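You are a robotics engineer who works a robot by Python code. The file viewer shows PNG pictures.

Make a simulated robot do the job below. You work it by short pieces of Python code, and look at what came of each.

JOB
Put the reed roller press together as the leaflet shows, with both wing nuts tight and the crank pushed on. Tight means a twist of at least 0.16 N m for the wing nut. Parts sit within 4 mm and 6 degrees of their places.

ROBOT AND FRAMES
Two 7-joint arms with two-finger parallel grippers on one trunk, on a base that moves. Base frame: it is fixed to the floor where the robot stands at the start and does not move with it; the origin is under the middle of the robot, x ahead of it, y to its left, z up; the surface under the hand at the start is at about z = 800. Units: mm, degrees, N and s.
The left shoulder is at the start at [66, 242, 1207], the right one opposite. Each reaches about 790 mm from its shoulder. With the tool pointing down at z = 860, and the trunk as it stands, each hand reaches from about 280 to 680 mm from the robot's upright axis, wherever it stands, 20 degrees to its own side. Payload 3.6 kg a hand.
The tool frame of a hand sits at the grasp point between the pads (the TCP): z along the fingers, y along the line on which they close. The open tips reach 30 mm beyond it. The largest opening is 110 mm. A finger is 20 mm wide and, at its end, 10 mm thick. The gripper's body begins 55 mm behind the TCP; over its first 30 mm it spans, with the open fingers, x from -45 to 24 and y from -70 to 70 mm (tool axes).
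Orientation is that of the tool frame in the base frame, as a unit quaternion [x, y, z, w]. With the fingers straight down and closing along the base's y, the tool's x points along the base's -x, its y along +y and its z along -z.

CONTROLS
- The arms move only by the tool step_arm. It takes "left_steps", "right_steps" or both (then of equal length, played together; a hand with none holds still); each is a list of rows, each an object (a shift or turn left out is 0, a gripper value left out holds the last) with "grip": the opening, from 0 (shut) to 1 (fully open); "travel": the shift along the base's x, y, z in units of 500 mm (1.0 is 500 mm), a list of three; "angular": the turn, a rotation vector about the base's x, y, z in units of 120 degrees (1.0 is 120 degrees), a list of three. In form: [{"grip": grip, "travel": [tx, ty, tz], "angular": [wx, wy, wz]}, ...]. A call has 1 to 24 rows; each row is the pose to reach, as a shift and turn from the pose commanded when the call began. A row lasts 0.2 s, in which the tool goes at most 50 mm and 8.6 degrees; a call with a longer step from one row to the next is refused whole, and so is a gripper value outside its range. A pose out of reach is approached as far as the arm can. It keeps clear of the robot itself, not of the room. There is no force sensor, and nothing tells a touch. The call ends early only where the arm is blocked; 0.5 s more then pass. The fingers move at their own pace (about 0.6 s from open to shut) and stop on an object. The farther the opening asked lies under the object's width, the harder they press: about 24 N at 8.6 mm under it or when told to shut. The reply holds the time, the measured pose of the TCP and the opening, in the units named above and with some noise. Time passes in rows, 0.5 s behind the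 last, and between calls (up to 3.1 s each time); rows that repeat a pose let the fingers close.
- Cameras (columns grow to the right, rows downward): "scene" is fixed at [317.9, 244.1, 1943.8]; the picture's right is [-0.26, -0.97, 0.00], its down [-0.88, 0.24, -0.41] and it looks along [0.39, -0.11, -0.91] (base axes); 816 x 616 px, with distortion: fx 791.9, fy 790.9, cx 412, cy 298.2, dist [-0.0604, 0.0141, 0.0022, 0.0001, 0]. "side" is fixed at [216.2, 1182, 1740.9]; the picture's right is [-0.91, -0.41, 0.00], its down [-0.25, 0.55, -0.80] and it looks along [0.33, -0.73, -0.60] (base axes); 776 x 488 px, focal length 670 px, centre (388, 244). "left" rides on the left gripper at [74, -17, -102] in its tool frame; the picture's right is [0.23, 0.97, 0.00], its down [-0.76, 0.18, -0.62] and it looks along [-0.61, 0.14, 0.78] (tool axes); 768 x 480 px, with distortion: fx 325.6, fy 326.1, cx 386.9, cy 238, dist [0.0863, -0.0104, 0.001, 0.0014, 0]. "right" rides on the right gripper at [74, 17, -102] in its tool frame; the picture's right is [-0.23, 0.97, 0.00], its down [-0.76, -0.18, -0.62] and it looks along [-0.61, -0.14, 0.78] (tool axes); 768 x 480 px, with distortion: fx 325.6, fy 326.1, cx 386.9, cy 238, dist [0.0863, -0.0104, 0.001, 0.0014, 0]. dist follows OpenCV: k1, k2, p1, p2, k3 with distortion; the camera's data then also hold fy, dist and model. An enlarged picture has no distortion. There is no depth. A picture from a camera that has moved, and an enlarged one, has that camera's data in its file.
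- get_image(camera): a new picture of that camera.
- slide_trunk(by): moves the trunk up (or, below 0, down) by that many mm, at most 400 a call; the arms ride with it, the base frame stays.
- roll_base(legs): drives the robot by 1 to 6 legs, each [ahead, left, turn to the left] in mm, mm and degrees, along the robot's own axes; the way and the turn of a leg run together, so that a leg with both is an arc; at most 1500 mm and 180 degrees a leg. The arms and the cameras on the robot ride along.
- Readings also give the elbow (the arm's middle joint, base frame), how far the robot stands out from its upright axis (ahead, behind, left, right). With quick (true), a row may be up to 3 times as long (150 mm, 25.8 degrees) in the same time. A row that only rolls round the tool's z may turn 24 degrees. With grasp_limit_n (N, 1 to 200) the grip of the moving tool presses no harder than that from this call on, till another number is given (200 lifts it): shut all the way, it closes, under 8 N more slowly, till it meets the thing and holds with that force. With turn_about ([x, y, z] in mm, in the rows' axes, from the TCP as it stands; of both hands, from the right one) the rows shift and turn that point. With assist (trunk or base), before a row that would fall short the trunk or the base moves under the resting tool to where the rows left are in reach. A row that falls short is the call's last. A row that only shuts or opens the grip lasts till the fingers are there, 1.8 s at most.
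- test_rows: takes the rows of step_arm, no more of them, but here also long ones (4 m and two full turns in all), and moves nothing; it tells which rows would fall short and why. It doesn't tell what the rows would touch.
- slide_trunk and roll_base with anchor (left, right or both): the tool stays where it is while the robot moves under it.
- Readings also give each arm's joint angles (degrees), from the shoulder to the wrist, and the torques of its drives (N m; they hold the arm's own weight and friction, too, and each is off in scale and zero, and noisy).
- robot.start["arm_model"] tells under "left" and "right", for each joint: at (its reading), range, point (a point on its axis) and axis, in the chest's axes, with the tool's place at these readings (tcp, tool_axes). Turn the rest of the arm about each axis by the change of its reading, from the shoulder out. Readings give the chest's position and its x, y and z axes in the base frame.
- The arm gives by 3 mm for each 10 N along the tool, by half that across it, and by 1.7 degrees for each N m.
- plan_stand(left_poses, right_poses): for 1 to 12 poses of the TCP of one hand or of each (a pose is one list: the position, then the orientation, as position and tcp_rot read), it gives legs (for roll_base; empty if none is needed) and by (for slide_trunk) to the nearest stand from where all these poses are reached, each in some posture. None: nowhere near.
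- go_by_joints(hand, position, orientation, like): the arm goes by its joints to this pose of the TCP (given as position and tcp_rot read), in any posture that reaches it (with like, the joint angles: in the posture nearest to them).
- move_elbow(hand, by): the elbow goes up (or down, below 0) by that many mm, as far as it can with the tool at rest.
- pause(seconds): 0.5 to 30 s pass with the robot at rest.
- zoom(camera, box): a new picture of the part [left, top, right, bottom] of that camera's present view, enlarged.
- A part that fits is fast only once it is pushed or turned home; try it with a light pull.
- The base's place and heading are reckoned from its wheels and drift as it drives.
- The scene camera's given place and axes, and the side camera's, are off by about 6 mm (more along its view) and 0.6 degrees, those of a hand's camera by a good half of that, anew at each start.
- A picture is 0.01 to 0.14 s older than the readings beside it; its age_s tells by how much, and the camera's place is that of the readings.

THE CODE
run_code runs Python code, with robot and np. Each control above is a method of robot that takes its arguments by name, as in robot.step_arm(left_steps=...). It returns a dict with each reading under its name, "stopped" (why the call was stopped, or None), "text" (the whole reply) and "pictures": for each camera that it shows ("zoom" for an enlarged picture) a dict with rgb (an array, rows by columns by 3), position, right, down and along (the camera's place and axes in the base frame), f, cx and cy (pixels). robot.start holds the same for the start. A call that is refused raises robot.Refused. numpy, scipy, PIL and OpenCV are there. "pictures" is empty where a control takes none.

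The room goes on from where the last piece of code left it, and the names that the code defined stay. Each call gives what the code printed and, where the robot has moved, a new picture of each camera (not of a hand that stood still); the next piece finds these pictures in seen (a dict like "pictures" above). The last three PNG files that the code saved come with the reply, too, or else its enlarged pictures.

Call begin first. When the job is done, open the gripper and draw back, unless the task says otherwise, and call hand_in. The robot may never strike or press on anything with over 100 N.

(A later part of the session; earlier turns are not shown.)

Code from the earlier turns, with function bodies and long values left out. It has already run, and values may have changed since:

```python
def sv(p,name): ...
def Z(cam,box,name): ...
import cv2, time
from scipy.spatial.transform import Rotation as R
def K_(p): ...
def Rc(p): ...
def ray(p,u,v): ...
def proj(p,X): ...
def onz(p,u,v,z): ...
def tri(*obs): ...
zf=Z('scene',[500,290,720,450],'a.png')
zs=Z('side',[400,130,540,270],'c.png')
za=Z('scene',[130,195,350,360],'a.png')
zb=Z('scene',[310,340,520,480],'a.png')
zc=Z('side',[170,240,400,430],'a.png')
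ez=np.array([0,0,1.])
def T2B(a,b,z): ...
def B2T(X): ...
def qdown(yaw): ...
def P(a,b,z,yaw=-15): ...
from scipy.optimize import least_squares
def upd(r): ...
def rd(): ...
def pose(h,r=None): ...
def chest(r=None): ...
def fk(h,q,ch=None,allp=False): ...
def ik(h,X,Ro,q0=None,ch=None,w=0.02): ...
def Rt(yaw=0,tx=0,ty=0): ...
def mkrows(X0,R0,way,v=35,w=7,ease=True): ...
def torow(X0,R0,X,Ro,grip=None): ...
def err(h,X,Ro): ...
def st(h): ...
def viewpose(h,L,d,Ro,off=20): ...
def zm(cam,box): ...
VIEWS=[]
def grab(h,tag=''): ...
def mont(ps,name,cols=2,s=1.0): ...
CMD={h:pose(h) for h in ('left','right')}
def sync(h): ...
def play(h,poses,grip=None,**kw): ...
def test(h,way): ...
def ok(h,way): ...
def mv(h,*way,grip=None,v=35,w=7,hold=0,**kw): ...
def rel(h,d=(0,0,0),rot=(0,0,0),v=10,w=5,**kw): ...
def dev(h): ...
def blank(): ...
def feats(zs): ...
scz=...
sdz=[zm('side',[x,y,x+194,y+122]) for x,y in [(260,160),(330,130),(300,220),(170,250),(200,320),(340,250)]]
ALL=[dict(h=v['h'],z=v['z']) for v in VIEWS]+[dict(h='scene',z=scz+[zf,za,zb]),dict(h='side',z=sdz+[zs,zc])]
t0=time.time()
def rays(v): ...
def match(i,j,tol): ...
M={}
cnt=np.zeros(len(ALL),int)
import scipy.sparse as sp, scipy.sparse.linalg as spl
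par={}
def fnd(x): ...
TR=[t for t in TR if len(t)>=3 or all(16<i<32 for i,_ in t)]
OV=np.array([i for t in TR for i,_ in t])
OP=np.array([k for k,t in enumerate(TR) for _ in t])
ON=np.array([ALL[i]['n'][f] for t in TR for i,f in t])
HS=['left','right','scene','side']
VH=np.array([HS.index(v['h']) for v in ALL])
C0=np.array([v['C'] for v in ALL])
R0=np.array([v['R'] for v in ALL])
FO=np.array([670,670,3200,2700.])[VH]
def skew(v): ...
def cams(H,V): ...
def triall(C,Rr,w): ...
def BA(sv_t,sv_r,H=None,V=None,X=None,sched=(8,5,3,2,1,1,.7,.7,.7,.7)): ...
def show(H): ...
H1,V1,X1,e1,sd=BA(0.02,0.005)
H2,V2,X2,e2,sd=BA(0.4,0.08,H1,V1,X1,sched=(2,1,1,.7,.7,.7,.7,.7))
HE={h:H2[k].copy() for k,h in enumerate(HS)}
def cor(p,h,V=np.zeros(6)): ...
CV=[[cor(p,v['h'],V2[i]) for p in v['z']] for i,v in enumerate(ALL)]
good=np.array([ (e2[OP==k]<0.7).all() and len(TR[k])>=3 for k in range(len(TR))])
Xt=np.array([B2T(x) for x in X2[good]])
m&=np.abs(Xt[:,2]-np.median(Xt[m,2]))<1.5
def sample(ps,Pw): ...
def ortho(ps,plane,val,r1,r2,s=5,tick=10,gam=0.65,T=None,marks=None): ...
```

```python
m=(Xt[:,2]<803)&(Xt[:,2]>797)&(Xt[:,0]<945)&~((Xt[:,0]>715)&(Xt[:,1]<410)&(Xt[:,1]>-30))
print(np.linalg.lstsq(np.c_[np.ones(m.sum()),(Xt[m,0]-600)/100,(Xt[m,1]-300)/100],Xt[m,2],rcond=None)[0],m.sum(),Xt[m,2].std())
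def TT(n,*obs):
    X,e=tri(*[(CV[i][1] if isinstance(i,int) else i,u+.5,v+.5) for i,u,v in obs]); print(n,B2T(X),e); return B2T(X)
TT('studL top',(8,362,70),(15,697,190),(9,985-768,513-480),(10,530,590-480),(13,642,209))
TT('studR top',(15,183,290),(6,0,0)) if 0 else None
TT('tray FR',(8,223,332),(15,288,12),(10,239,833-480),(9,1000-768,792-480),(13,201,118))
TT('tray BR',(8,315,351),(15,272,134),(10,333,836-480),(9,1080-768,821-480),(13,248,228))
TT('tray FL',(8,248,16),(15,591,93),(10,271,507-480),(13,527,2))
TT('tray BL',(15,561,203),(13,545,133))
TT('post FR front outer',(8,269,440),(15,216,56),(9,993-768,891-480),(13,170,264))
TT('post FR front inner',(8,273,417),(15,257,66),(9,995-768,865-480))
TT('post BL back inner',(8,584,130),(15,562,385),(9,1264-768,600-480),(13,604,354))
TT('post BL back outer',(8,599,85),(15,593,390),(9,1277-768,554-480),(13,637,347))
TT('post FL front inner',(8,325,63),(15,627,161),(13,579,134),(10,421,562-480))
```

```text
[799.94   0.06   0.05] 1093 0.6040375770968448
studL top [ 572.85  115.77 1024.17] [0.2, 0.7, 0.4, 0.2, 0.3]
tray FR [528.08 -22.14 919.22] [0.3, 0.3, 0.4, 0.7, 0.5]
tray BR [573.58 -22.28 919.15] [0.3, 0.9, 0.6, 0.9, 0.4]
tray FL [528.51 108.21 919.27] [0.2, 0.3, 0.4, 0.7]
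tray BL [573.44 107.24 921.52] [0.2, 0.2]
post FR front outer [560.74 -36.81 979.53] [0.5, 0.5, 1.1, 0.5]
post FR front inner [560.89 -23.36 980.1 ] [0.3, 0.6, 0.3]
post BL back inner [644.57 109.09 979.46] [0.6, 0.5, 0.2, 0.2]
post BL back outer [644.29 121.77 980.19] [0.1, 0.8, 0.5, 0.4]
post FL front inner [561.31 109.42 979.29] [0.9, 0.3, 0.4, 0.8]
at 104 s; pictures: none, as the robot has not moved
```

```python
mont([ortho(CV[11],'b',-23.2,(555,650),(880,990),6,gam=.45),ortho(CV[11],'b',122,(555,650),(880,990),6,gam=.45)],'a.png',2)
mont([ortho(CV[15],'z',979.7,(-45,-15),(555,650),7,5),ortho(CV[15],'z',979.7,(100,130),(555,650),7,5),ortho(CV[8],'z',979.7,(-45,-15),(555,650),7,5),ortho(CV[8],'z',979.7,(100,130),(555,650),7,5),ortho(CV[32],'z',979.7,(-45,-15),(555,650),7,5),ortho(CV[32],'z',979.7,(100,130),(555,650),7,5)],'b.png',6)
```

```text
at 104 s; pictures: a.png, b.png
```

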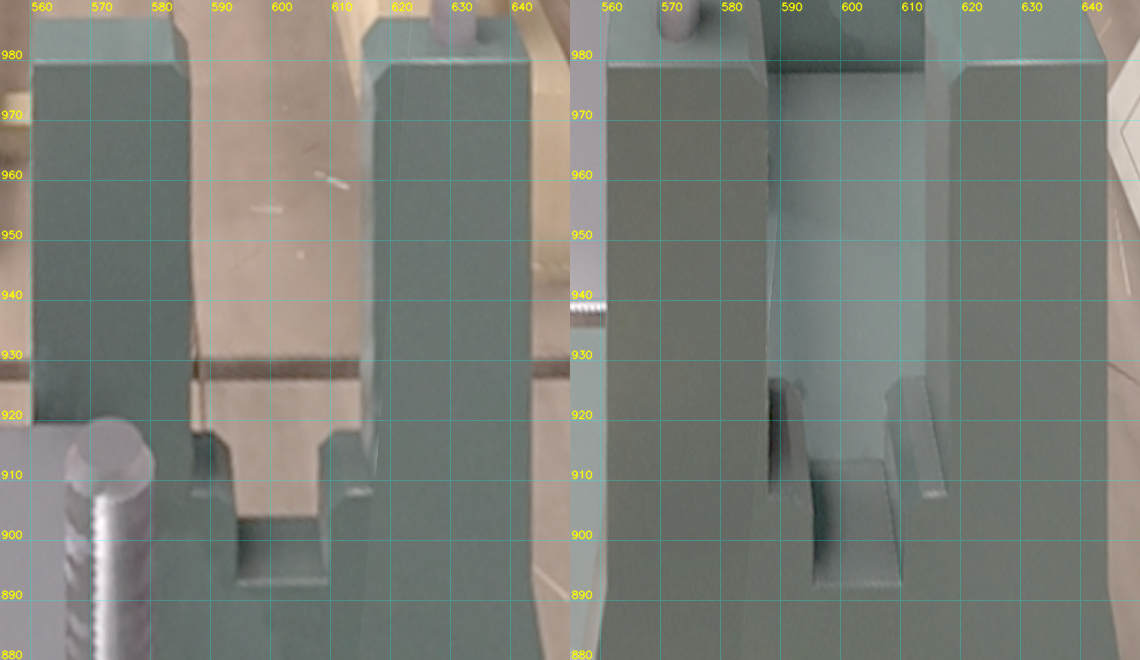

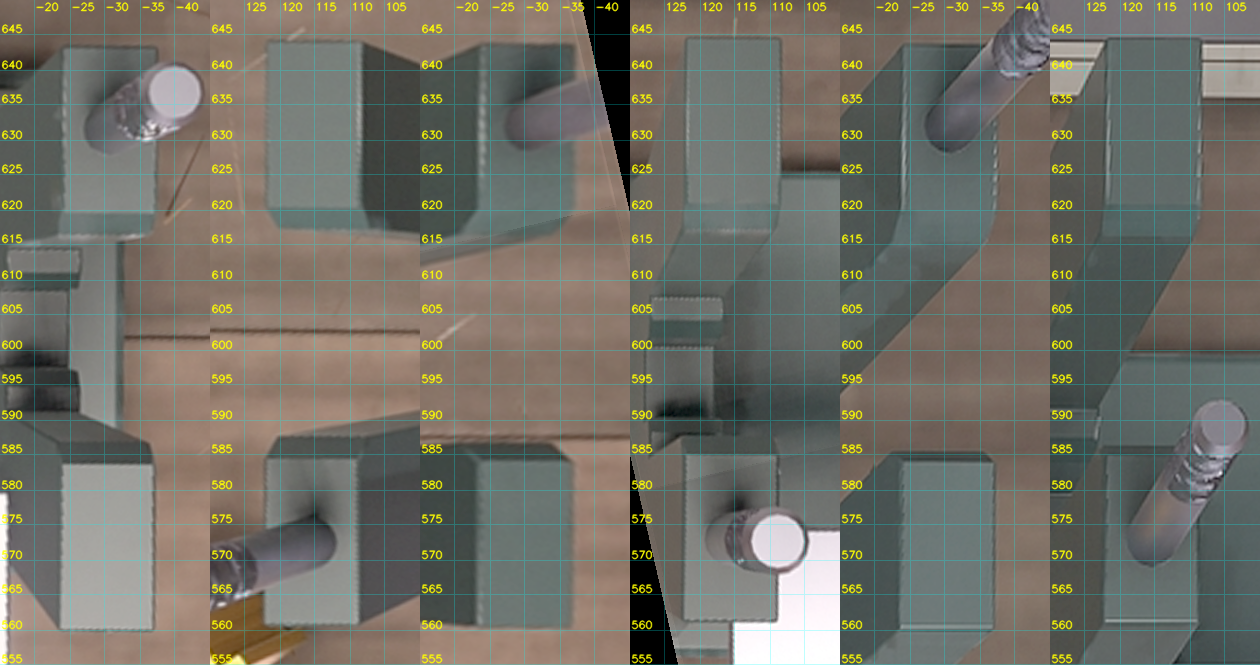

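```python
mont([CV[25][1],CV[26][1],CV[22][1],CV[24][1]],'a.png',2)
mont([ortho(CV[25],'z',830,(510,750),(485,630),5,gam=.8)],'b.png',1)
```

```text
at 104 s; pictures: a.png, b.png
```

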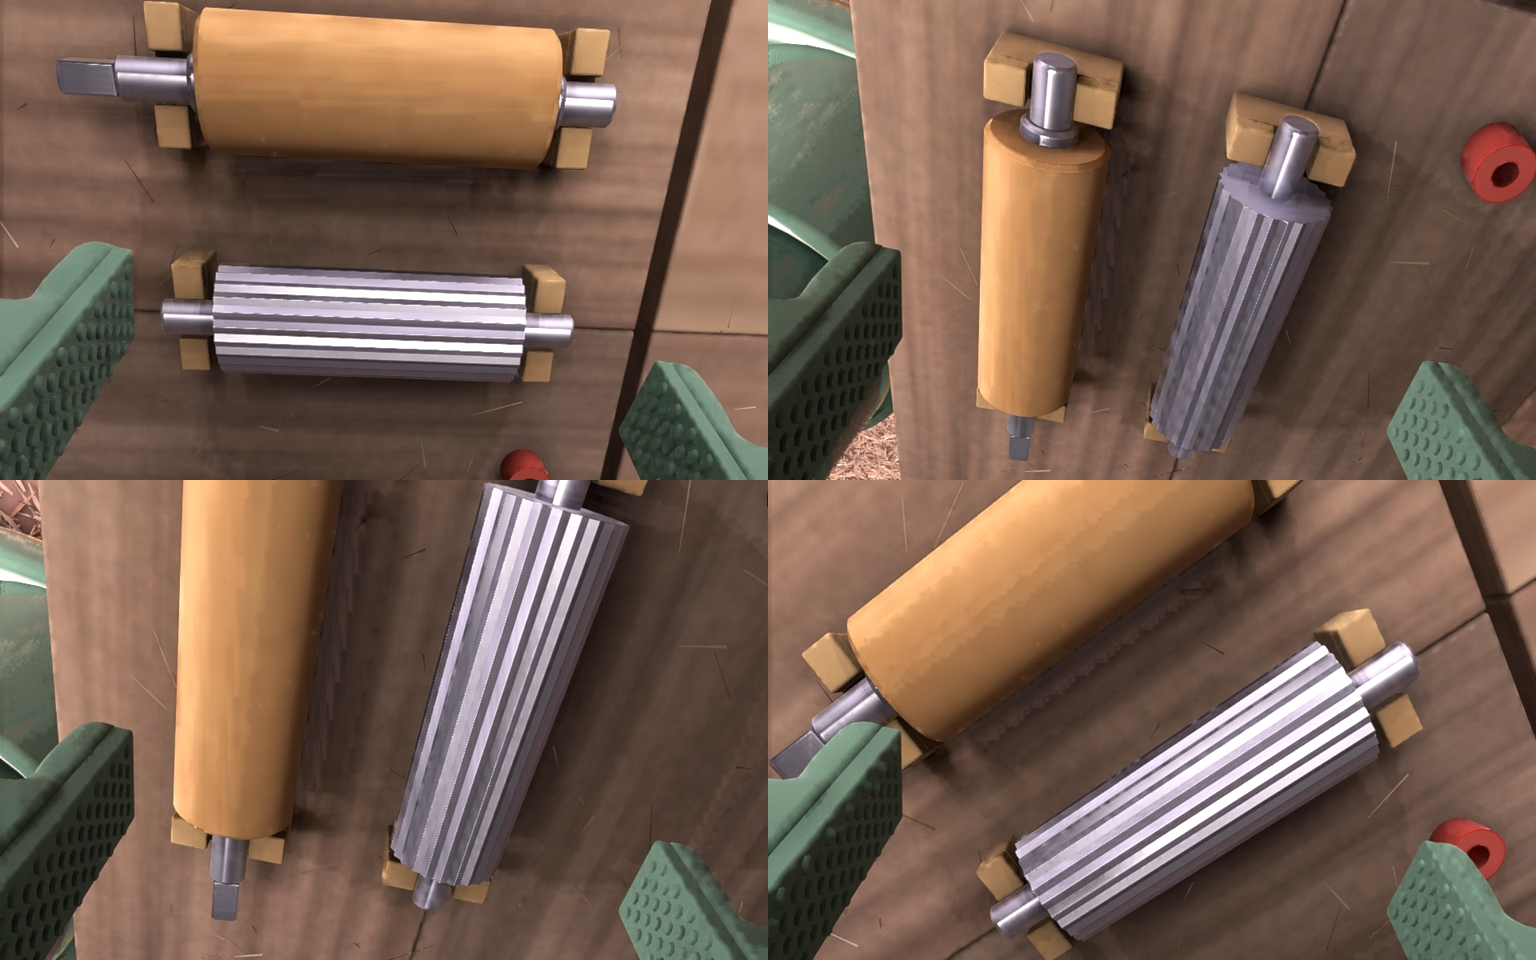

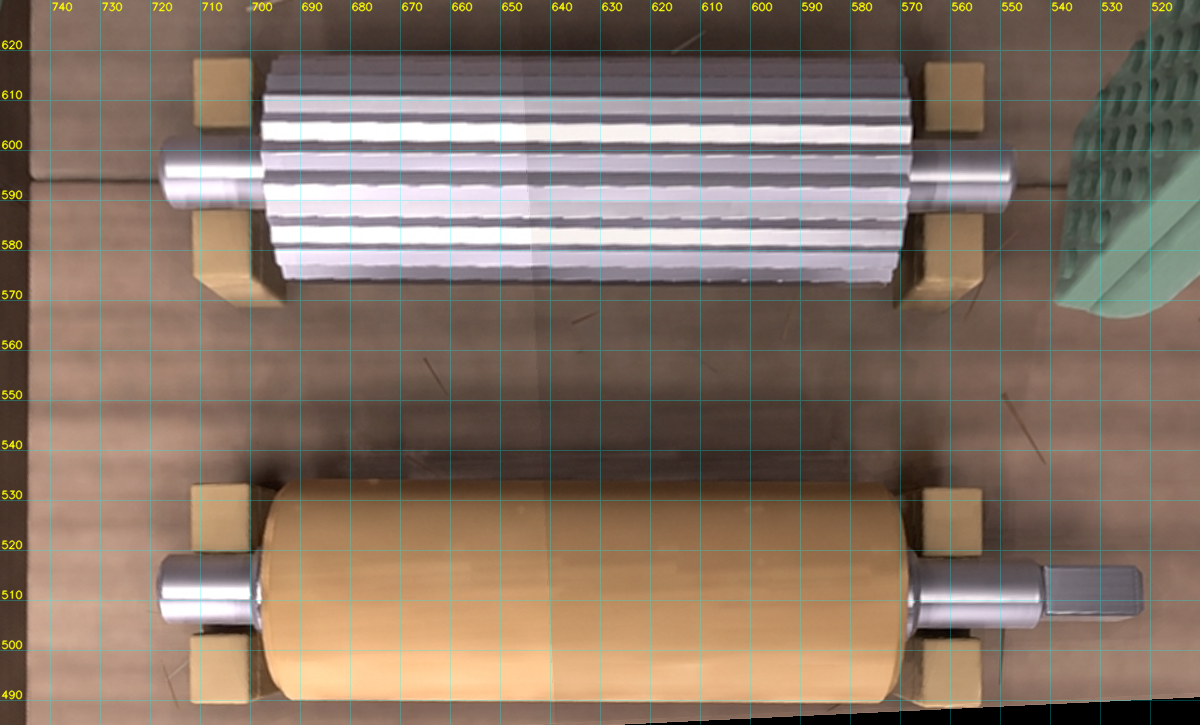

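```python
TT('sq end front',(25,57,61),(22,212,437),(26,242,459))
TT('sq end back',(25,58,90),(22,235,439),(26,259,460))
TT('sq root front',(25,116,64),(22,215,403))
TT('sq root back',(25,116,95),(22,238,405))
TT('wood end L',(26,287,65),(25,614,106))
TT('steel end L',(26,530,126),(25,573,330),(24,641,179))
from scipy.ndimage import map_coordinates, gaussian_filter
def edgesearch(p,uv,nrm,k,im=None):
    "offset (px) of the strongest colour edge along the normals, pooled over the points given"
    ts=np.arange(-k,k+.01,.25); P_=uv[:,None,:]+ts[None,:,None]*nrm[:,None,:]-.5
    prof=np.stack([map_coordinates(p['rgb'][...,c].astype(float),[P_[...,1],P_[...,0]],order=1,mode='nearest') for c in range(3)],-1)
    prof=np.log(prof+15).mean(0); g=np.linalg.norm(gaussian_filter(prof,(2.5,0),order=(1,0)),axis=1); i=g.argmax(); return ts[i],g[i]
def inside(p,uv,m=6): H_,W_=p['rgb'].shape[:2]; return (uv[...,0]>m)&(uv[...,0]<W_-m)&(uv[...,1]>m)&(uv[...,1]<H_-m)
def fitcyl(ps,A,B,r,k=6,it=3,nseg=6,fixr=False):
    "A,B: ends of the stretch of axis (base frame)"
    A=np.array(A,float);B=np.array(B,float)
    for _ in range(it):
        ax=(B-A)/np.linalg.norm(B-A); obs=[]
        for p in ps:
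            for sg in (1,-1):
                v=p['position']-A; v-=ax*(v@ax); D=np.linalg.norm(v); v/=D; w=np.cross(ax,v)*sg; o=r*(v*r/D+w*np.sqrt(1-(r/D)**2))
                for s in range(nseg):
                    t=(s+np.linspace(0,1,12))/nseg; uv=proj(p,A+o+t[:,None]*(B-A))
                    if not inside(p,uv).all(): continue
                    d=uv[-1]-uv[0]; n=np.array([-d[1],d[0]])/np.linalg.norm(d); off,g=edgesearch(p,uv,np.tile(n,(12,1)),k)
                    if g>0.004: obs.append(ray(p,*(uv.mean(0)+off*n)))
        O=np.array([o for o,_ in obs]);Wd=np.array([w for _,w in obs]); u1=np.cross(ax,[0.3,0.5,0.8]);u1/=np.linalg.norm(u1);u2=np.cross(ax,u1)
        def f(x):
            A_=A+u1*x[0]+u2*x[1];B_=B+u1*x[2]+u2*x[3]; n=np.cross(Wd,B_-A_); n/=np.linalg.norm(n,axis=1,keepdims=True)
            return np.abs(((O-A_)*n).sum(1))-(r if fixr else r+x[4])
        s=least_squares(f,np.zeros(5),loss='cauchy',f_scale=.3); x=s.x; A,B=A+u1*x[0]+u2*x[1],B+u1*x[2]+u2*x[3]; r+=0 if fixr else x[4]; k=max(3,k*.6)
    print('cyl',B2T(A),B2T(B),round(r,2),len(obs),np.median(np.abs(s.fun)).round(2)); return A,B,r
pv=[CV[i][1] for i in (22,23,24,25,26)]
fitcyl(pv,T2B(511.5,580,825),T2B(512,690,825),22.5,k=12,it=4)
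fitcyl(pv,T2B(593,580,825),T2B(594,690,825),22.5,k=12,it=4);
```

```text
sq end front [507.41 524.65 835.45] [0.1, 0.2, 0.3]
sq end back [516.08 521.9  831.28] [0.3, 0.6, 0.4]
sq root front [507.78 545.28 839.7 ] [0.4, 0.4]
sq root back [516.45 542.26 834.06] [0.1, 0.1]
wood end L [512.35 716.76 834.13] [0.1, 0.1]
steel end L [594.46 716.32 832.61] [0.1, 0.8, 0.8]
cyl [511.31 580.   830.05] [512.01 690.   829.96] 21.98 55 0.06
cyl [594.78 579.98 831.07] [595.49 689.99 830.9 ] 21.58 60 0.08
at 104 s; pictures: none, as the robot has not moved
```

```python
TH=np.radians(-15.0)
YF=-0.35
def settle(h,X,Ro,tol=0.3,n=4,tolr=0.15):
    "closed loop in free air: bring the measured pose to X,Ro"
    for i in range(n):
        e,eo=err(h,X,Ro)
        if np.linalg.norm(e)<tol and np.linalg.norm(eo)<tolr: break
        Xc,Rc_=CMD[h]; play(h,[(Xc-e*0.9,R.from_rotvec(-np.radians(eo)*0.9)*Rc_)]*2)
    e,eo=err(h,X,Ro); return B2T(e),B2T(eo),i
def grip(h,g,n=3,**kw):
    return play(h,[CMD[h]]*n,grip=g/110.,**kw)
mv('left',(T2B(650,632,960),Rt(-40)),(T2B(511.6,632.6,920),Rt(-90+YF))); print(settle('left',T2B(511.6,632.6,920),Rt(-90+YF)),dev('left')); st('left')
def zat(cam,X,w):
    "zoom of cam centred on base point X, w px wide (of the plain picture)"
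    p=cor(robot.get_image(camera=cam)['pictures'][cam],cam); H_,W_=p['rgb'].shape[:2]; u,v=proj(p,X); hh=w*H_/W_
    l=int(np.clip(u-w/2,0,W_-w)); t=int(np.clip(v-hh/2,0,H_-hh)); return cor(zm(cam,[l,t,l+w,min(H_,t+round(hh))]),cam)
def TF(h):
    X,Ro=pose(h); M_=Ro.as_matrix(); return lambda x,y,z: X+M_@np.array([x,y,z],float)
FG={}
for g in (110,60,20,0):
    grip('left',g); FG[g]=(cor(zm('left',[200,70,560,295]),'left'),pose('left'),rd()['left_gripper_width'],zat('side',pose('left')[0],130)); print(g,FG[g][2])
grip('left',70)
mont([FG[g][0] for g in FG],'a.png',2); mont([FG[g][3] for g in (60,0)],'b.png',2)
```

```text
(array([-0.67,  0.2 , -0.4 ]), array([ 0.09, -0.07, -0.18]), 3) (array([ 0.32,  2.11, -0.94]), array([-0.25,  0.33, -0.3 ]))
left abz [510.93 632.8  919.6 ] w 110.0 q [49.9, 117.6, -126.5, 133.3, 36.5, -31.5, 4.9] tq [-2.61, 8.13, 0.48, 0.6, 0.22, -0.01, -0.22] elb [ 491.  741. 1378.]
110 110.0
60 59.9
20 20.0
0 0.0
at 117 s; pictures: scene, left, side, a.png, b.png
```

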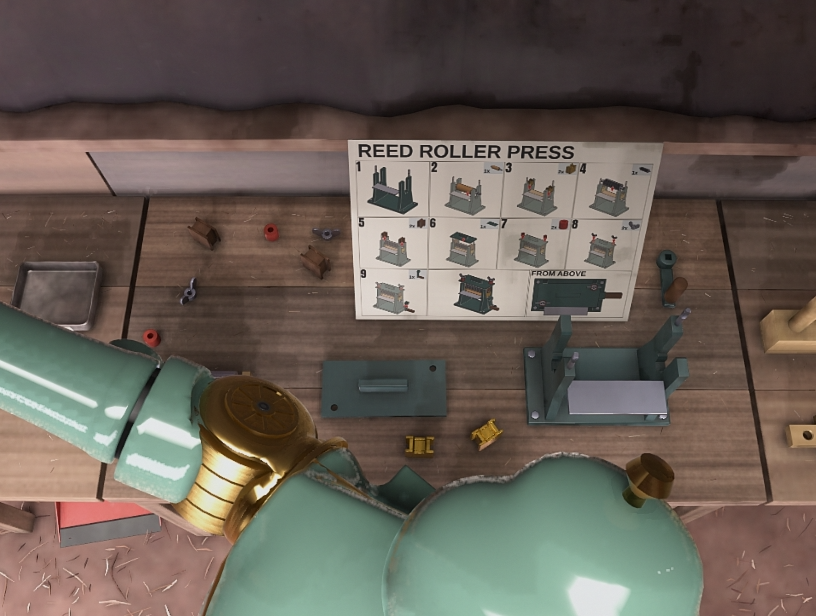

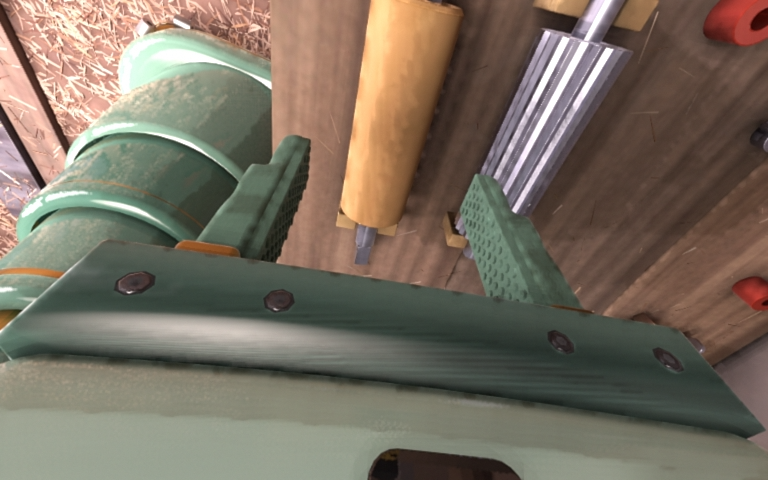

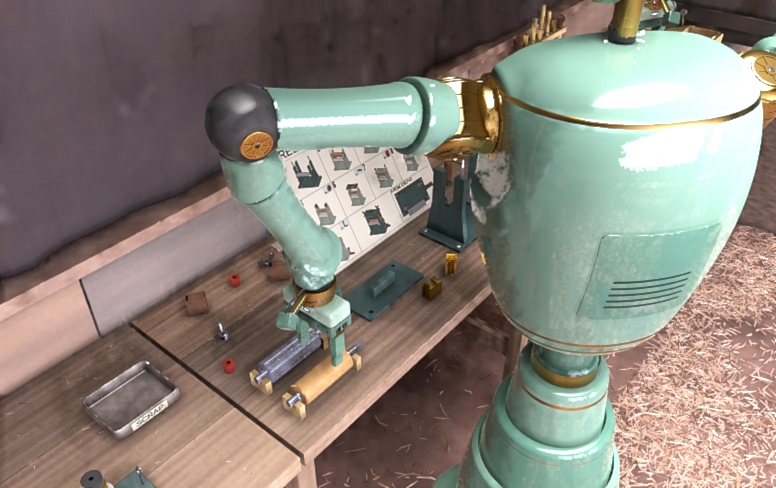

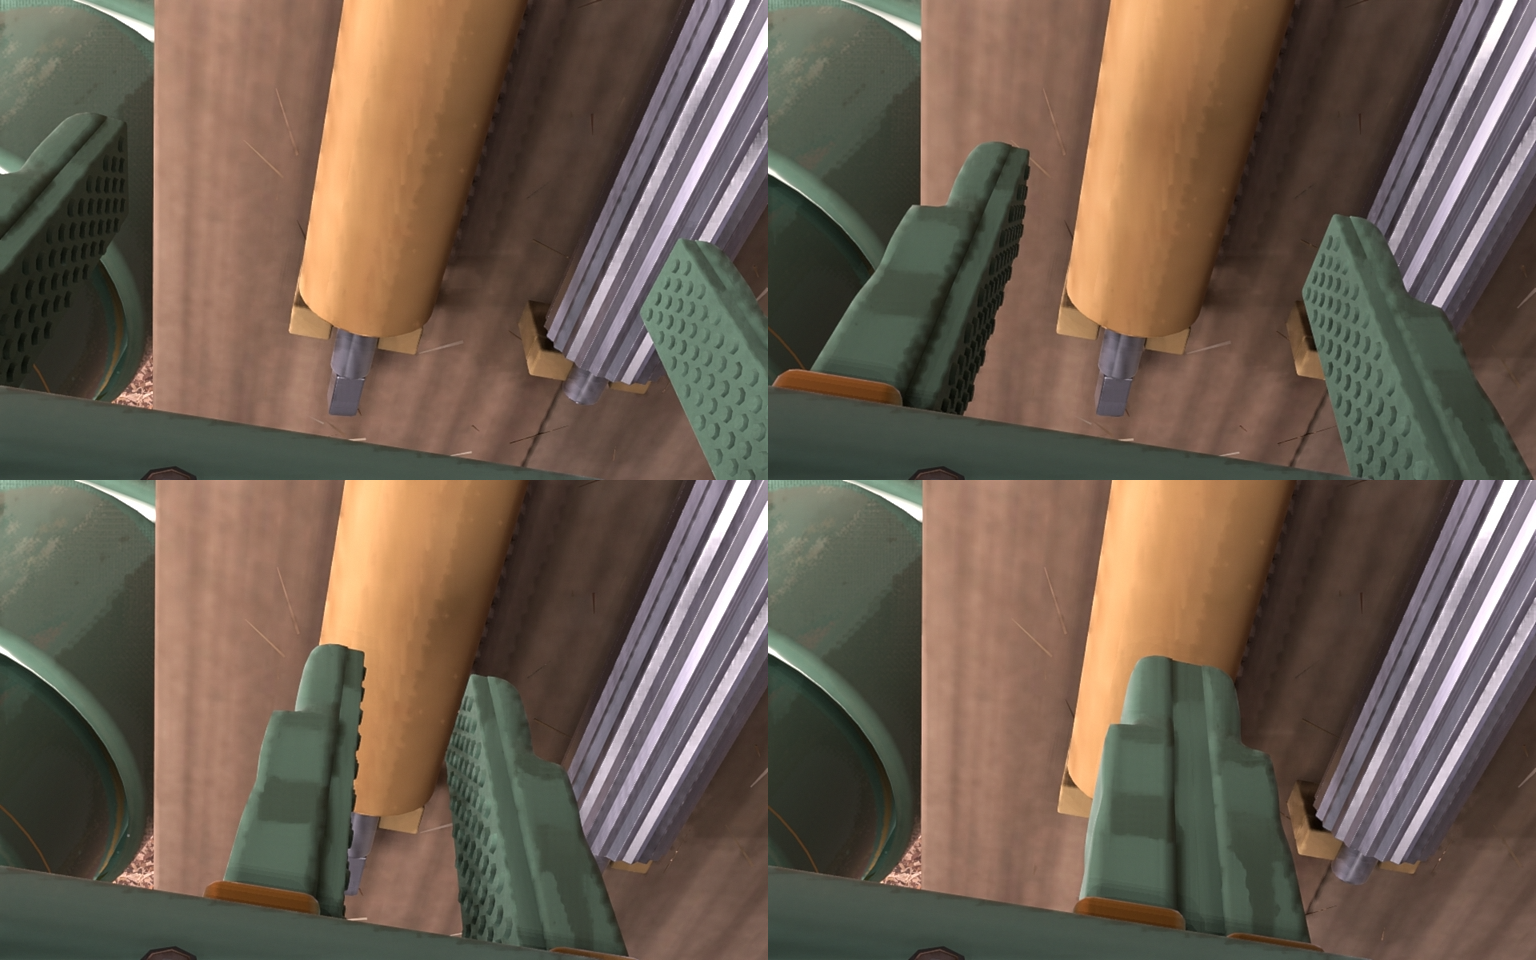

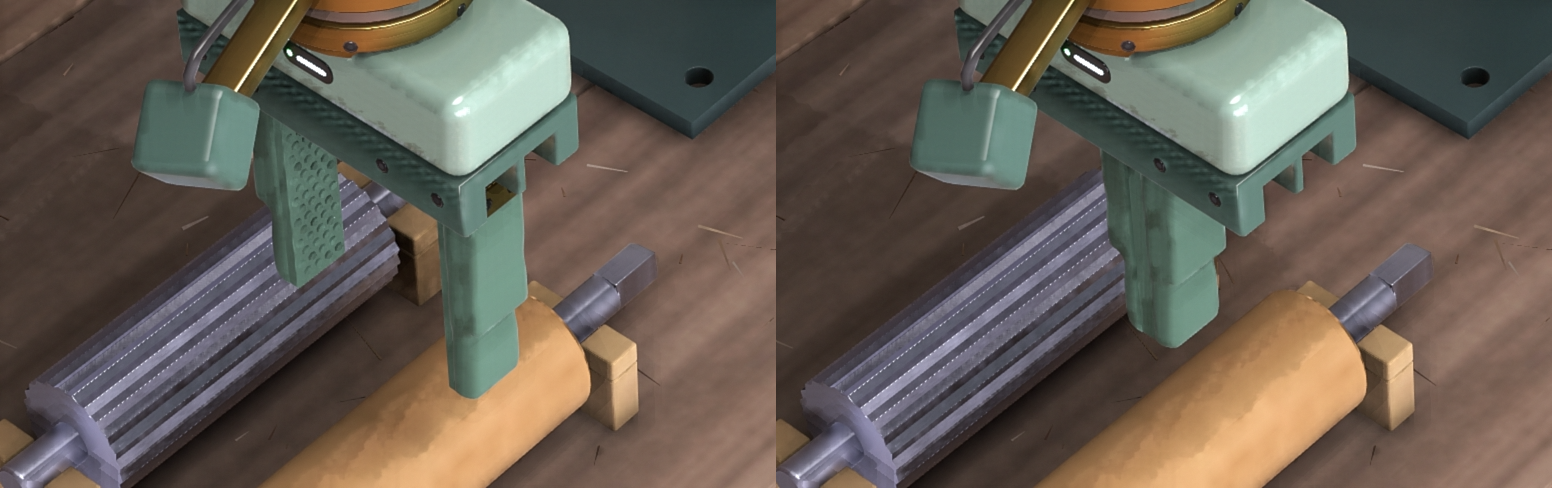

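```python
def intool(p,ps,shift=(0,0,0)):
    X,Ro=ps; Mi=Ro.inv().as_matrix(); q=dict(p); q['position']=Mi@(p['position']-X)-np.array(shift)
    for k in('right','down','along'): q[k]=Mi@p[k]
    return q
def fo(g,sg,u,v): return (intool(FG[g][0],FG[g][1],(0,sg*FG[g][2]/2,0)),u+.5,v+.5)
print(tri(fo(110,-1,125,120),fo(60,-1,261,150),fo(20,-1,364,172),fo(110,1,680,238),fo(60,1,566,214),fo(20,1,470,194)))
print(tri(fo(110,1,641,307),fo(60,1,535,293),fo(20,1,447,278),fo(110,-1,128,215)))
q=intool(FG[0][0],FG[0][1]); print(q['position'])
idT=lambda a,b,z: np.array([b,a,-z],float)
mont([ortho(intool(FG[g][0],FG[g][1]),'b',10,(-45,45),(-40,45),6,5,T=idT) for g in (0,60)],'a.png',2)
```

```text
(array([11.74, -0.35, 24.51]), [0.2, 0.2, 0.5, 0.2, 0.3, 0.4])
(array([-7.49,  0.27, 25.09]), [1.3, 0.3, 0.8, 0.5])
[  68.77  -16.78 -102.21]
at 117 s; pictures: a.png
```

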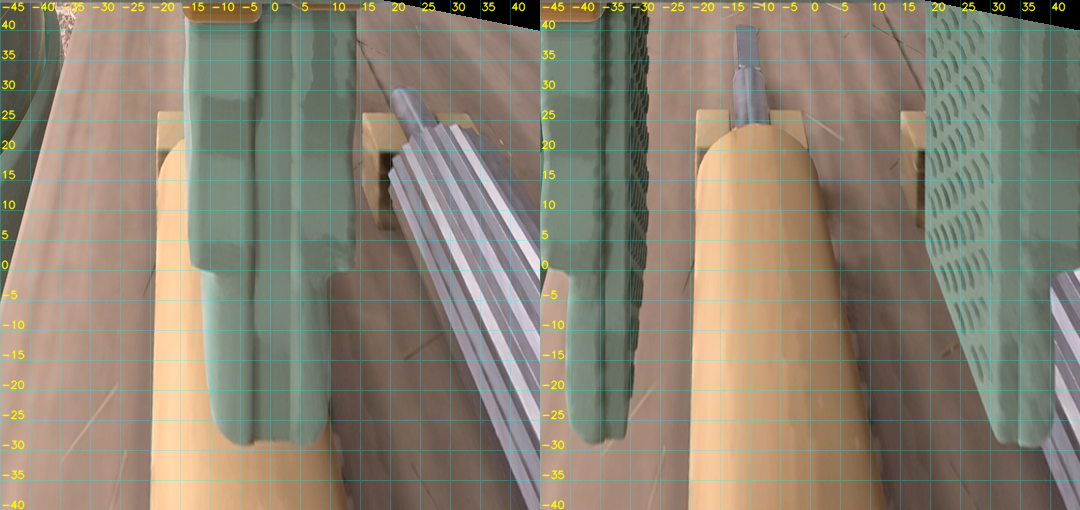

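```python
print(tri(fo(110,-1,125,120),fo(60,-1,261,150),fo(20,-1,364,172)))
print(tri(fo(110,1,680,238),fo(60,1,566,214),fo(20,1,470,194)))
print(tri(fo(110,1,641,307),fo(60,1,535,293),fo(20,1,447,278)))
mont([ortho(intool(FG[110][0],FG[110][1]),'a',55.8,(-20,20),(-40,30),9,5,T=lambda a,b,z: np.array([b,a,-z],float)),ortho(intool(FG[60][3],FG[60][1]),'a',30.5,(-20,20),(-40,30),9,5,T=lambda a,b,z: np.array([b,a,-z],float)),ortho(intool(FG[60][3],FG[60][1]),'a',-40,(-20,20),(-40,30),9,5,T=lambda a,b,z: np.array([b,a,-z],float))],'a.png',3)
```

```text
(array([10.78, -0.74, 26.56]), [0.2, 0.1, 0.1])
(array([10.9 ,  0.54, 26.43]), [0.1, 0.1, 0.1])
(array([-9.2,  1.5, 28.2]), [1.1, 0.4, 0.8])
at 117 s; pictures: a.png
```

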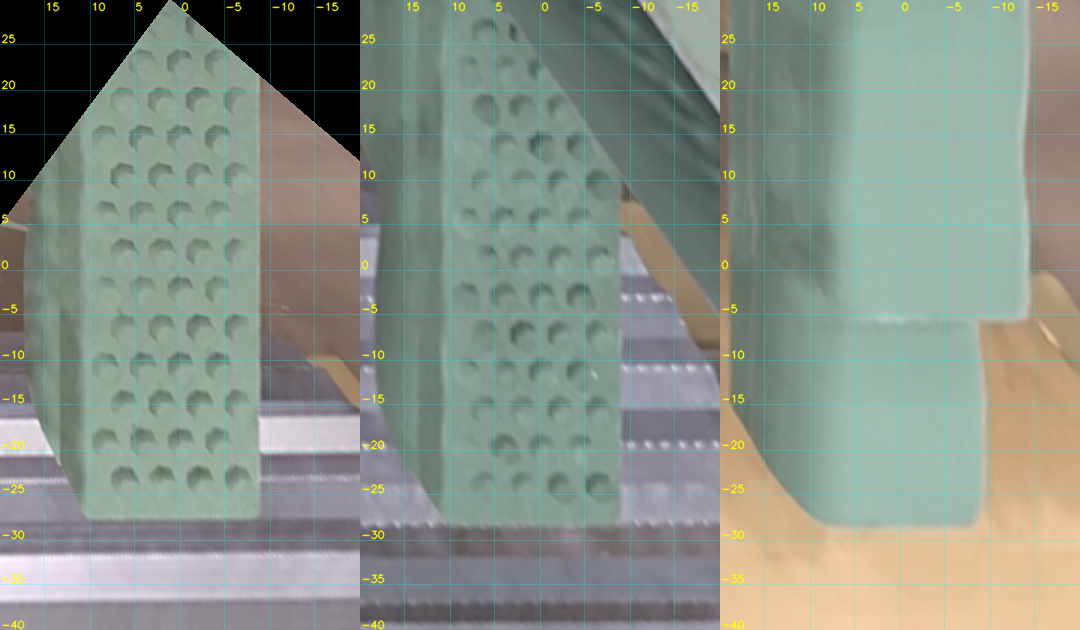

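```python
m=(Xt[:,0]>715)&(Xt[:,1]<400)&(Xt[:,1]>-20)&(Xt[:,2]>815)
c=np.linalg.lstsq(np.c_[np.ones(m.sum()),Xt[m,2]-800,Xt[m,1]],Xt[m,0],rcond=None)[0]; print('leaflet a=',c,Xt[m,2].max(),Xt[m,0].max())
LEAF=c
def dleaf(X):
    a,b,z=B2T(X); d=(LEAF[0]+LEAF[1]*(z-800)+LEAF[2]*b-a)/np.hypot(1,LEAF[1]); s=((z-800)+LEAF[1]*(a-LEAF[0]))/np.hypot(1,LEAF[1])
    return np.linalg.norm([d,max(0,s-310),max(0,b-405,-30-b)])
def hold(Xo,Ro,off): return (Xo-Ro.apply(off),Ro)
OFFR=np.array([1.0,-0.1,21.3])
FC=T2B(602.35,42.7,0)
q=None
for nm,Xo,tx in (('pick',T2B(511.6,632.6,830),-20),('pick',T2B(511.6,632.6,830),-40),('up',T2B(600,500,1000),0),('over',FC+ez*1075,50),('place',FC+ez*900,50),('place',FC+ez*900,46)):
    X,Ro=hold(Xo,Rt(-90+YF,tx),OFFR); q,e=ik('left',X,Ro,q); P_=fk('left',q,allp=True); print(nm,tx,q.round(),round(e,1),[B2T(P_[i]).round() for i in (3,5)],dleaf(P_[5]).round(),dleaf(P_[4]).round())
ch0=(np.array([296.8,193.4,1209.9]),np.array([[0.5749,-0.808,-0.1285],[0.8148,0.5797,0.0002],[0.0743,-0.1048,0.9917]]).T)
X,Ro=hold(FC+ez*900,Rt(-90+YF,50),OFFR); print(ik('left',X,Ro,q,ch0))
```

```text
leaflet a= [703.86   0.58   0.01] 1018.0560186656899 830.1447805379102
pick -20 [  35.   89. -136.  124.  -19.  -66.   86.] 0.0 [array([ 582.,  698., 1272.]), array([ 439.,  632., 1029.])] 415.0 440.0
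pick -40 [  14.   74. -127.  118.  -10. -108.  111.] 0.0 [array([ 576.,  679., 1195.]), array([376., 632., 992.])] 447.0 423.0
up 0 [-31. 146. -40. 143.  -3.  -9.  86.] 6.9 [array([ 630.,  501., 1498.]), array([ 610.,  501., 1209.])] 305.0 413.0
over 50 [-65. 146.  48.  93. -37.  63. 139.] 88.6 [array([ 687.,  411., 1387.]), array([ 727.,  156., 1255.])] 229.0 316.0
place 50 [-65. 146.  32. 104. -26.  33. 135.] 172.1 [array([ 689.,  416., 1380.]), array([ 700.,  216., 1172.])] 191.0 290.0
place 46 [-65. 146.  32. 105. -30.  32. 138.] 167.5 [array([ 689.,  416., 1381.]), array([ 696.,  214., 1173.])] 195.0 291.0
(array([-65.  , 146.  ,  42.95,  97.43, -34.84,  51.98, 137.44]), np.float64(97.1136069993733))
at 117 s; pictures: none, as the robot has not moved
```

```python
qs=[87,8,-124,72,113,-64,31]
for ch in (None,ch0):
  for nm,Xo,tx in (('over',FC+ez*1075,0),('over',FC+ez*1075,50),('place',FC+ez*900,50),('place',FC+ez*900,45)):
    X,Ro=hold(Xo,Rt(-90+YF,tx),OFFR); q,e=ik('left',X,Ro,qs,ch); P_=fk('left',q,ch,allp=True); print(nm,tx,q.round(),round(e,1),[B2T(P_[i]).round() for i in (3,5)],dleaf(P_[5]).round(),dleaf(P_[4]).round())
print(test('left',[hold(T2B(511.6,632.6,830),Rt(-90+YF,-20),OFFR)]))
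print(test('left',[(T2B(600,600,950),Rt(-90)),(T2B(620,300,1000),Rt(-90)),(T2B(602,200,1090),Rt(-90)),hold(FC+ez*1075,Rt(-90+YF,50),OFFR),hold(FC+ez*900,Rt(-90+YF,50),OFFR)]))
```

```text
over 0 [ 112.   15. -119.   90.  132.  -79.   38.] 0.0 [array([ 651.,  308., 1389.]), array([ 602.,   42., 1286.])] 337.0 360.0
over 50 [  75.   15.  -69.   50.  163. -132.   37.] 0.1 [array([ 649.,  306., 1219.]), array([ 764.,   41., 1211.])] 171.0 211.0
place 50 [  67.   -2.  -85.   11.  156. -117.   -3.] 12.7 [array([ 578.,  246., 1170.]), array([ 754.,   53., 1045.])] 80.0 212.0
place 45 [  68.   -3.  -89.   11.  155. -115.   -3.] 3.7 [array([ 576.,  242., 1174.]), array([ 749.,   45., 1052.])] 87.0 217.0
over 0 [ 128.   18. -115.   95.  144.  -89.   42.] 0.0 [array([ 658.,  319., 1351.]), array([ 602.,   42., 1286.])] 337.0 340.0
over 50 [  78.   20.  -54.   72.  163. -135.   60.] 16.4 [array([ 684.,  320., 1124.]), array([ 755.,   54., 1213.])] 178.0 156.0
place 50 [  79.   18.  -90.   54.  163. -111.   16.] 0.0 [array([ 673.,  304., 1113.]), array([ 764.,   41., 1036.])] 66.0 129.0
place 45 [  85.   19. -100.   59.  163. -101.   12.] 0.0 [array([ 682.,  307., 1140.]), array([ 752.,   41., 1049.])] 83.0 139.0
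every row is in reach
left hand would fall short: row 17 (row 17: the arm is stretched; short by 38.0 mm and 0.0 degrees; the last pose is in reach with the trunk moved by -100.0 mm; with assist the robot looks for a place from which the rows are in reach)
at 117 s; pictures: scene, side
```

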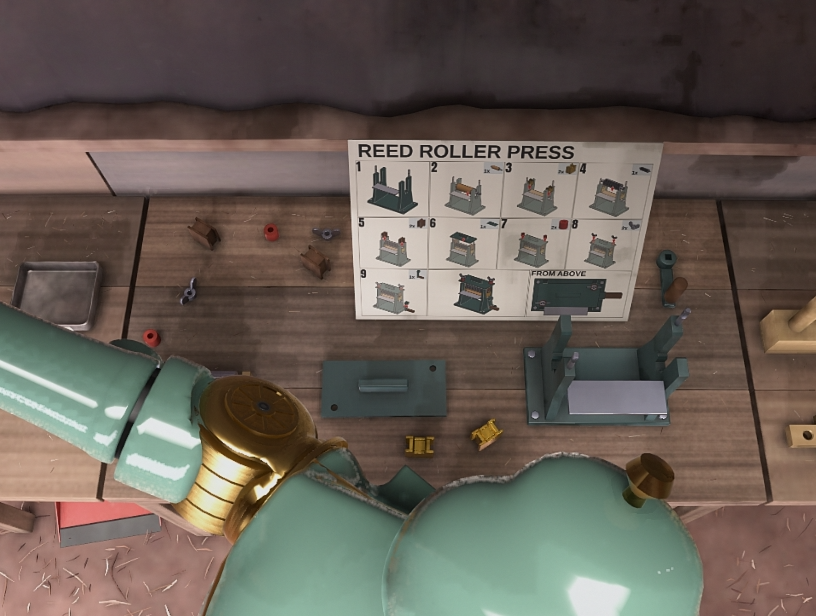

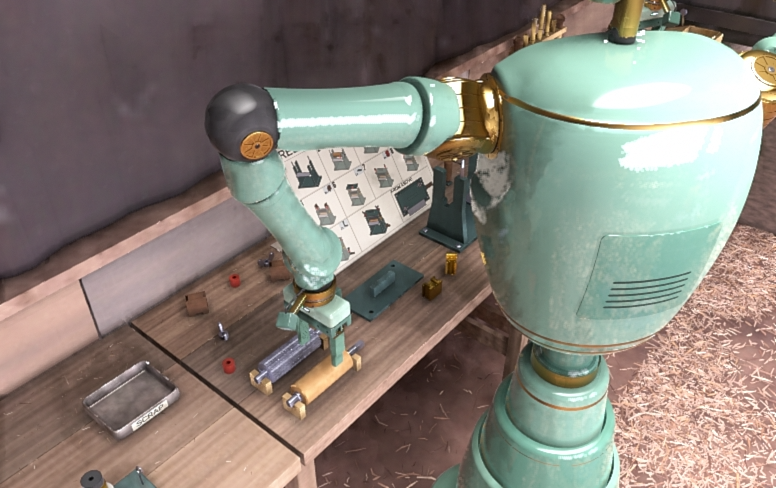

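```python
def settle(h,X,Ro,tol=0.3,n=5,tolr=0.2,g=0.7,vb=False):
    for i in range(n+1):
        e,eo=err(h,X,Ro)
        if vb: print('  ',B2T(e),B2T(eo))
        if (np.linalg.norm(e)<tol and np.linalg.norm(eo)<tolr) or i==n: break
        Xc,Rc_=CMD[h]; nx=(Xc-e*g,R.from_rotvec(-np.radians(eo)*g)*Rc_)
        if np.linalg.norm(nx[0]-X)>6: print('settle: too far'); break
        play(h,[nx]*2)
    return B2T(e),B2T(eo),i
def go(h,*way,tol=0.3,vb=False,**kw):
    mv(h,*way,**kw); return settle(h,*way[-1],tol=tol,vb=vb)
WC=T2B(511.65,632.6,830)
grip('left',57)
R1=Rt(-90+YF,22.5)
print(go('left',hold(WC,R1,OFFR+[0,0,40]),vb=True))
print(go('left',hold(WC,R1,OFFR),v=12,vb=True)); st('left')
mont([zat('side',WC,130),zm('left',[200,70,560,295])],'a.png',2)
```

```text
[-0.01  1.22 -0.6 ] [-0.19  0.27 -0.03]
   [-1.01  0.33  1.2 ] [-0.19  0.27 -0.03]
   [0.5  1.66 0.  ] [-0.12 -0.22  0.05]
   [ 1.3  -0.19  0.3 ] [-0.31 -0.24 -0.08]
   [ 0.3   0.06 -0.3 ] [ 0.2   0.42 -0.04]
   [-1.28 -0.99 -0.5 ] [ 0.43 -0.07 -0.06]
(array([-1.28, -0.99, -0.5 ]), array([ 0.43, -0.07, -0.06]), 5)
   [ 0.11  1.4  -0.04] [-0.2   0.45  0.04]
   [-1.05 -0.05  0.66] [-0.1   0.03 -0.12]
   [-0.69 -0.26  0.16] [-0.19  0.1  -0.1 ]
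   [ 1.86  1.04 -1.04] [-0.19  0.1  -0.1 ]
   [ 1.86  1.04 -1.04] [-0.19  0.1  -0.1 ]
   [-0.97  0.8   0.26] [ 0.43 -0.07 -0.06]
(array([-0.97,  0.8 ,  0.26]), array([ 0.43, -0.07, -0.06]), 5)
left abz [518.92 632.35 849.9 ] w 57.3 q [21.8, 95.6, -98.3, 111.0, 97.4, -31.8, -37.7] tq [0.57, 12.21, 0.0, 0.1, 0.21, -0.14, -0.18] elb [ 579.  700. 1306.]
at 126 s; pictures: scene, left, side, a.png
```

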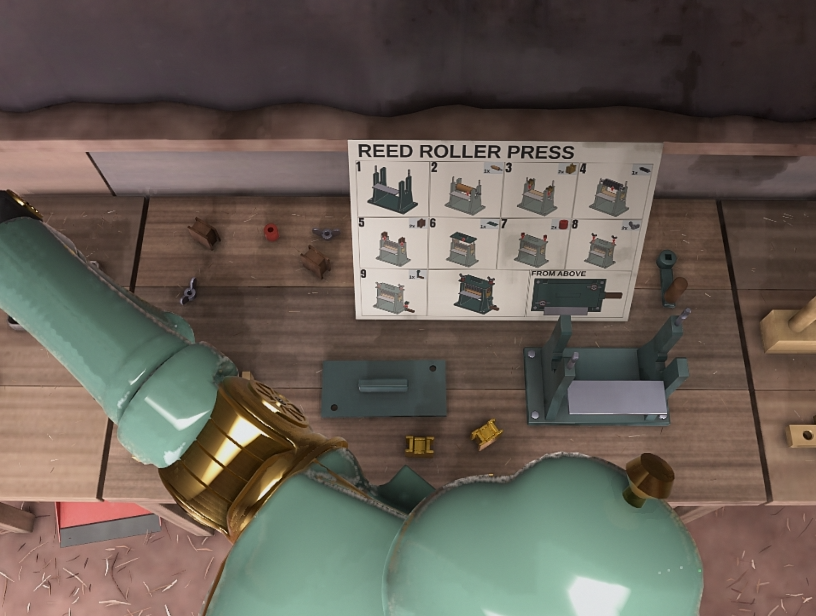

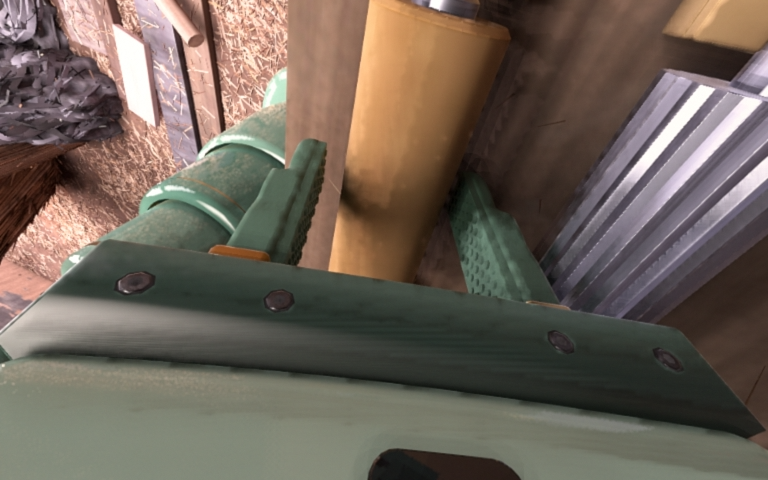

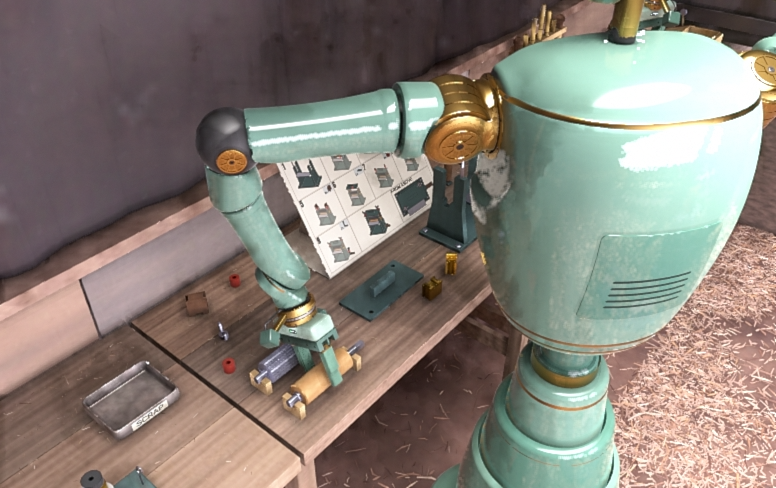

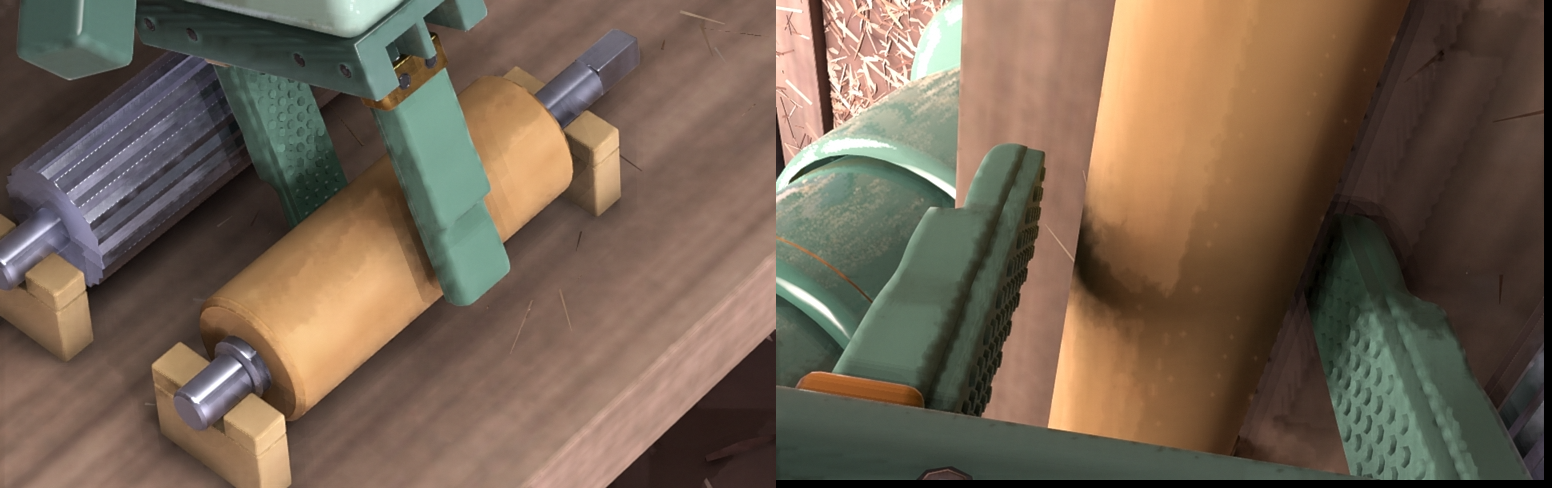

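```python
Xh,Rh=hold(WC,R1,OFFR+[0,0,50])
mv('left',(Xh,Rh),v=12); print('arr',*dev('left'))
for i in range(5): upd(robot.pause(seconds=1.0)); print(*dev('left'),rd()['left_joint angles'])
def dither(h,X,Ro,amp=2.0,n=10,ra=0.0):
    ps=[]
    for k in range(n):
        s=(1-k/n); ph=k*2*np.pi/3.3
        d=np.array([np.cos(ph),np.sin(ph),np.cos(ph*1.3+1)*.7])*amp*s; ps.append((X+d,R.from_rotvec(np.radians(ra*s*np.array([np.sin(ph+2),np.cos(ph*1.2),np.sin(ph)])))*Ro))
    return play(h,ps+[(X,Ro)])
rng=np.random.default_rng(0)
for k in range(4):
    d=rng.normal(size=3)*6; mv('left',(Xh+d,Rh)); mv('left',(Xh,Rh),v=5); a_=dev('left'); upd(robot.pause(seconds=1.5)); b_=dev('left'); dither('left',Xh,Rh,2.5,12,0.6); print('plain',a_[0],'wait',b_[0],'dither',*dev('left'))
```

```text
arr [-0.19  2.32  0.37] [-0.07  0.03  0.04]
[-0.29  2.3   0.07] [-0.07  0.03  0.04] [23.5, 103.9, -94.6, 115.4, 106.7, -38.0, -43.7]
[-0.29  2.3   0.17] [-0.07  0.03  0.04] [23.5, 103.9, -94.6, 115.4, 106.7, -38.0, -43.7]
[-0.29  2.3   0.17] [-0.07  0.03  0.04] [23.5, 103.9, -94.6, 115.4, 106.7, -38.0, -43.7]
[-0.29  2.3   0.17] [-0.07  0.03  0.04] [23.5, 103.9, -94.6, 115.4, 106.7, -38.0, -43.7]
[-0.26  2.2   0.17] [-0.07  0.03  0.04] [23.5, 103.9, -94.6, 115.4, 106.7, -38.0, -43.7]
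OFF [1.09 2.35 2.22] [-0.05 -0.13  0.03]
plain [0.71 2.05 0.47] wait [1.05 2.34 0.27] dither [ 1.27  1.89 -1.33] [-0.28  0.34 -0.01]
OFF [-0.2   2.73 -1.53] [-0.28  0.34 -0.01]
plain [-0.2   2.73 -1.53] wait [ 0.37  2.57 -1.23] dither [-0.44  1.32 -0.13] [-0.28  0.34 -0.01]
plain [1.11 1.74 0.47] wait [1.01 1.71 0.37] dither [ 0.55  1.49 -0.03] [-0.19 -0.05 -0.2 ]
plain [ 0.5   1.68 -0.23] wait [ 0.5   1.68 -0.23] dither [ 0.7   1.32 -0.53] [-0.26  0.18 -0.02]
at 156 s; pictures: scene, left, side
```

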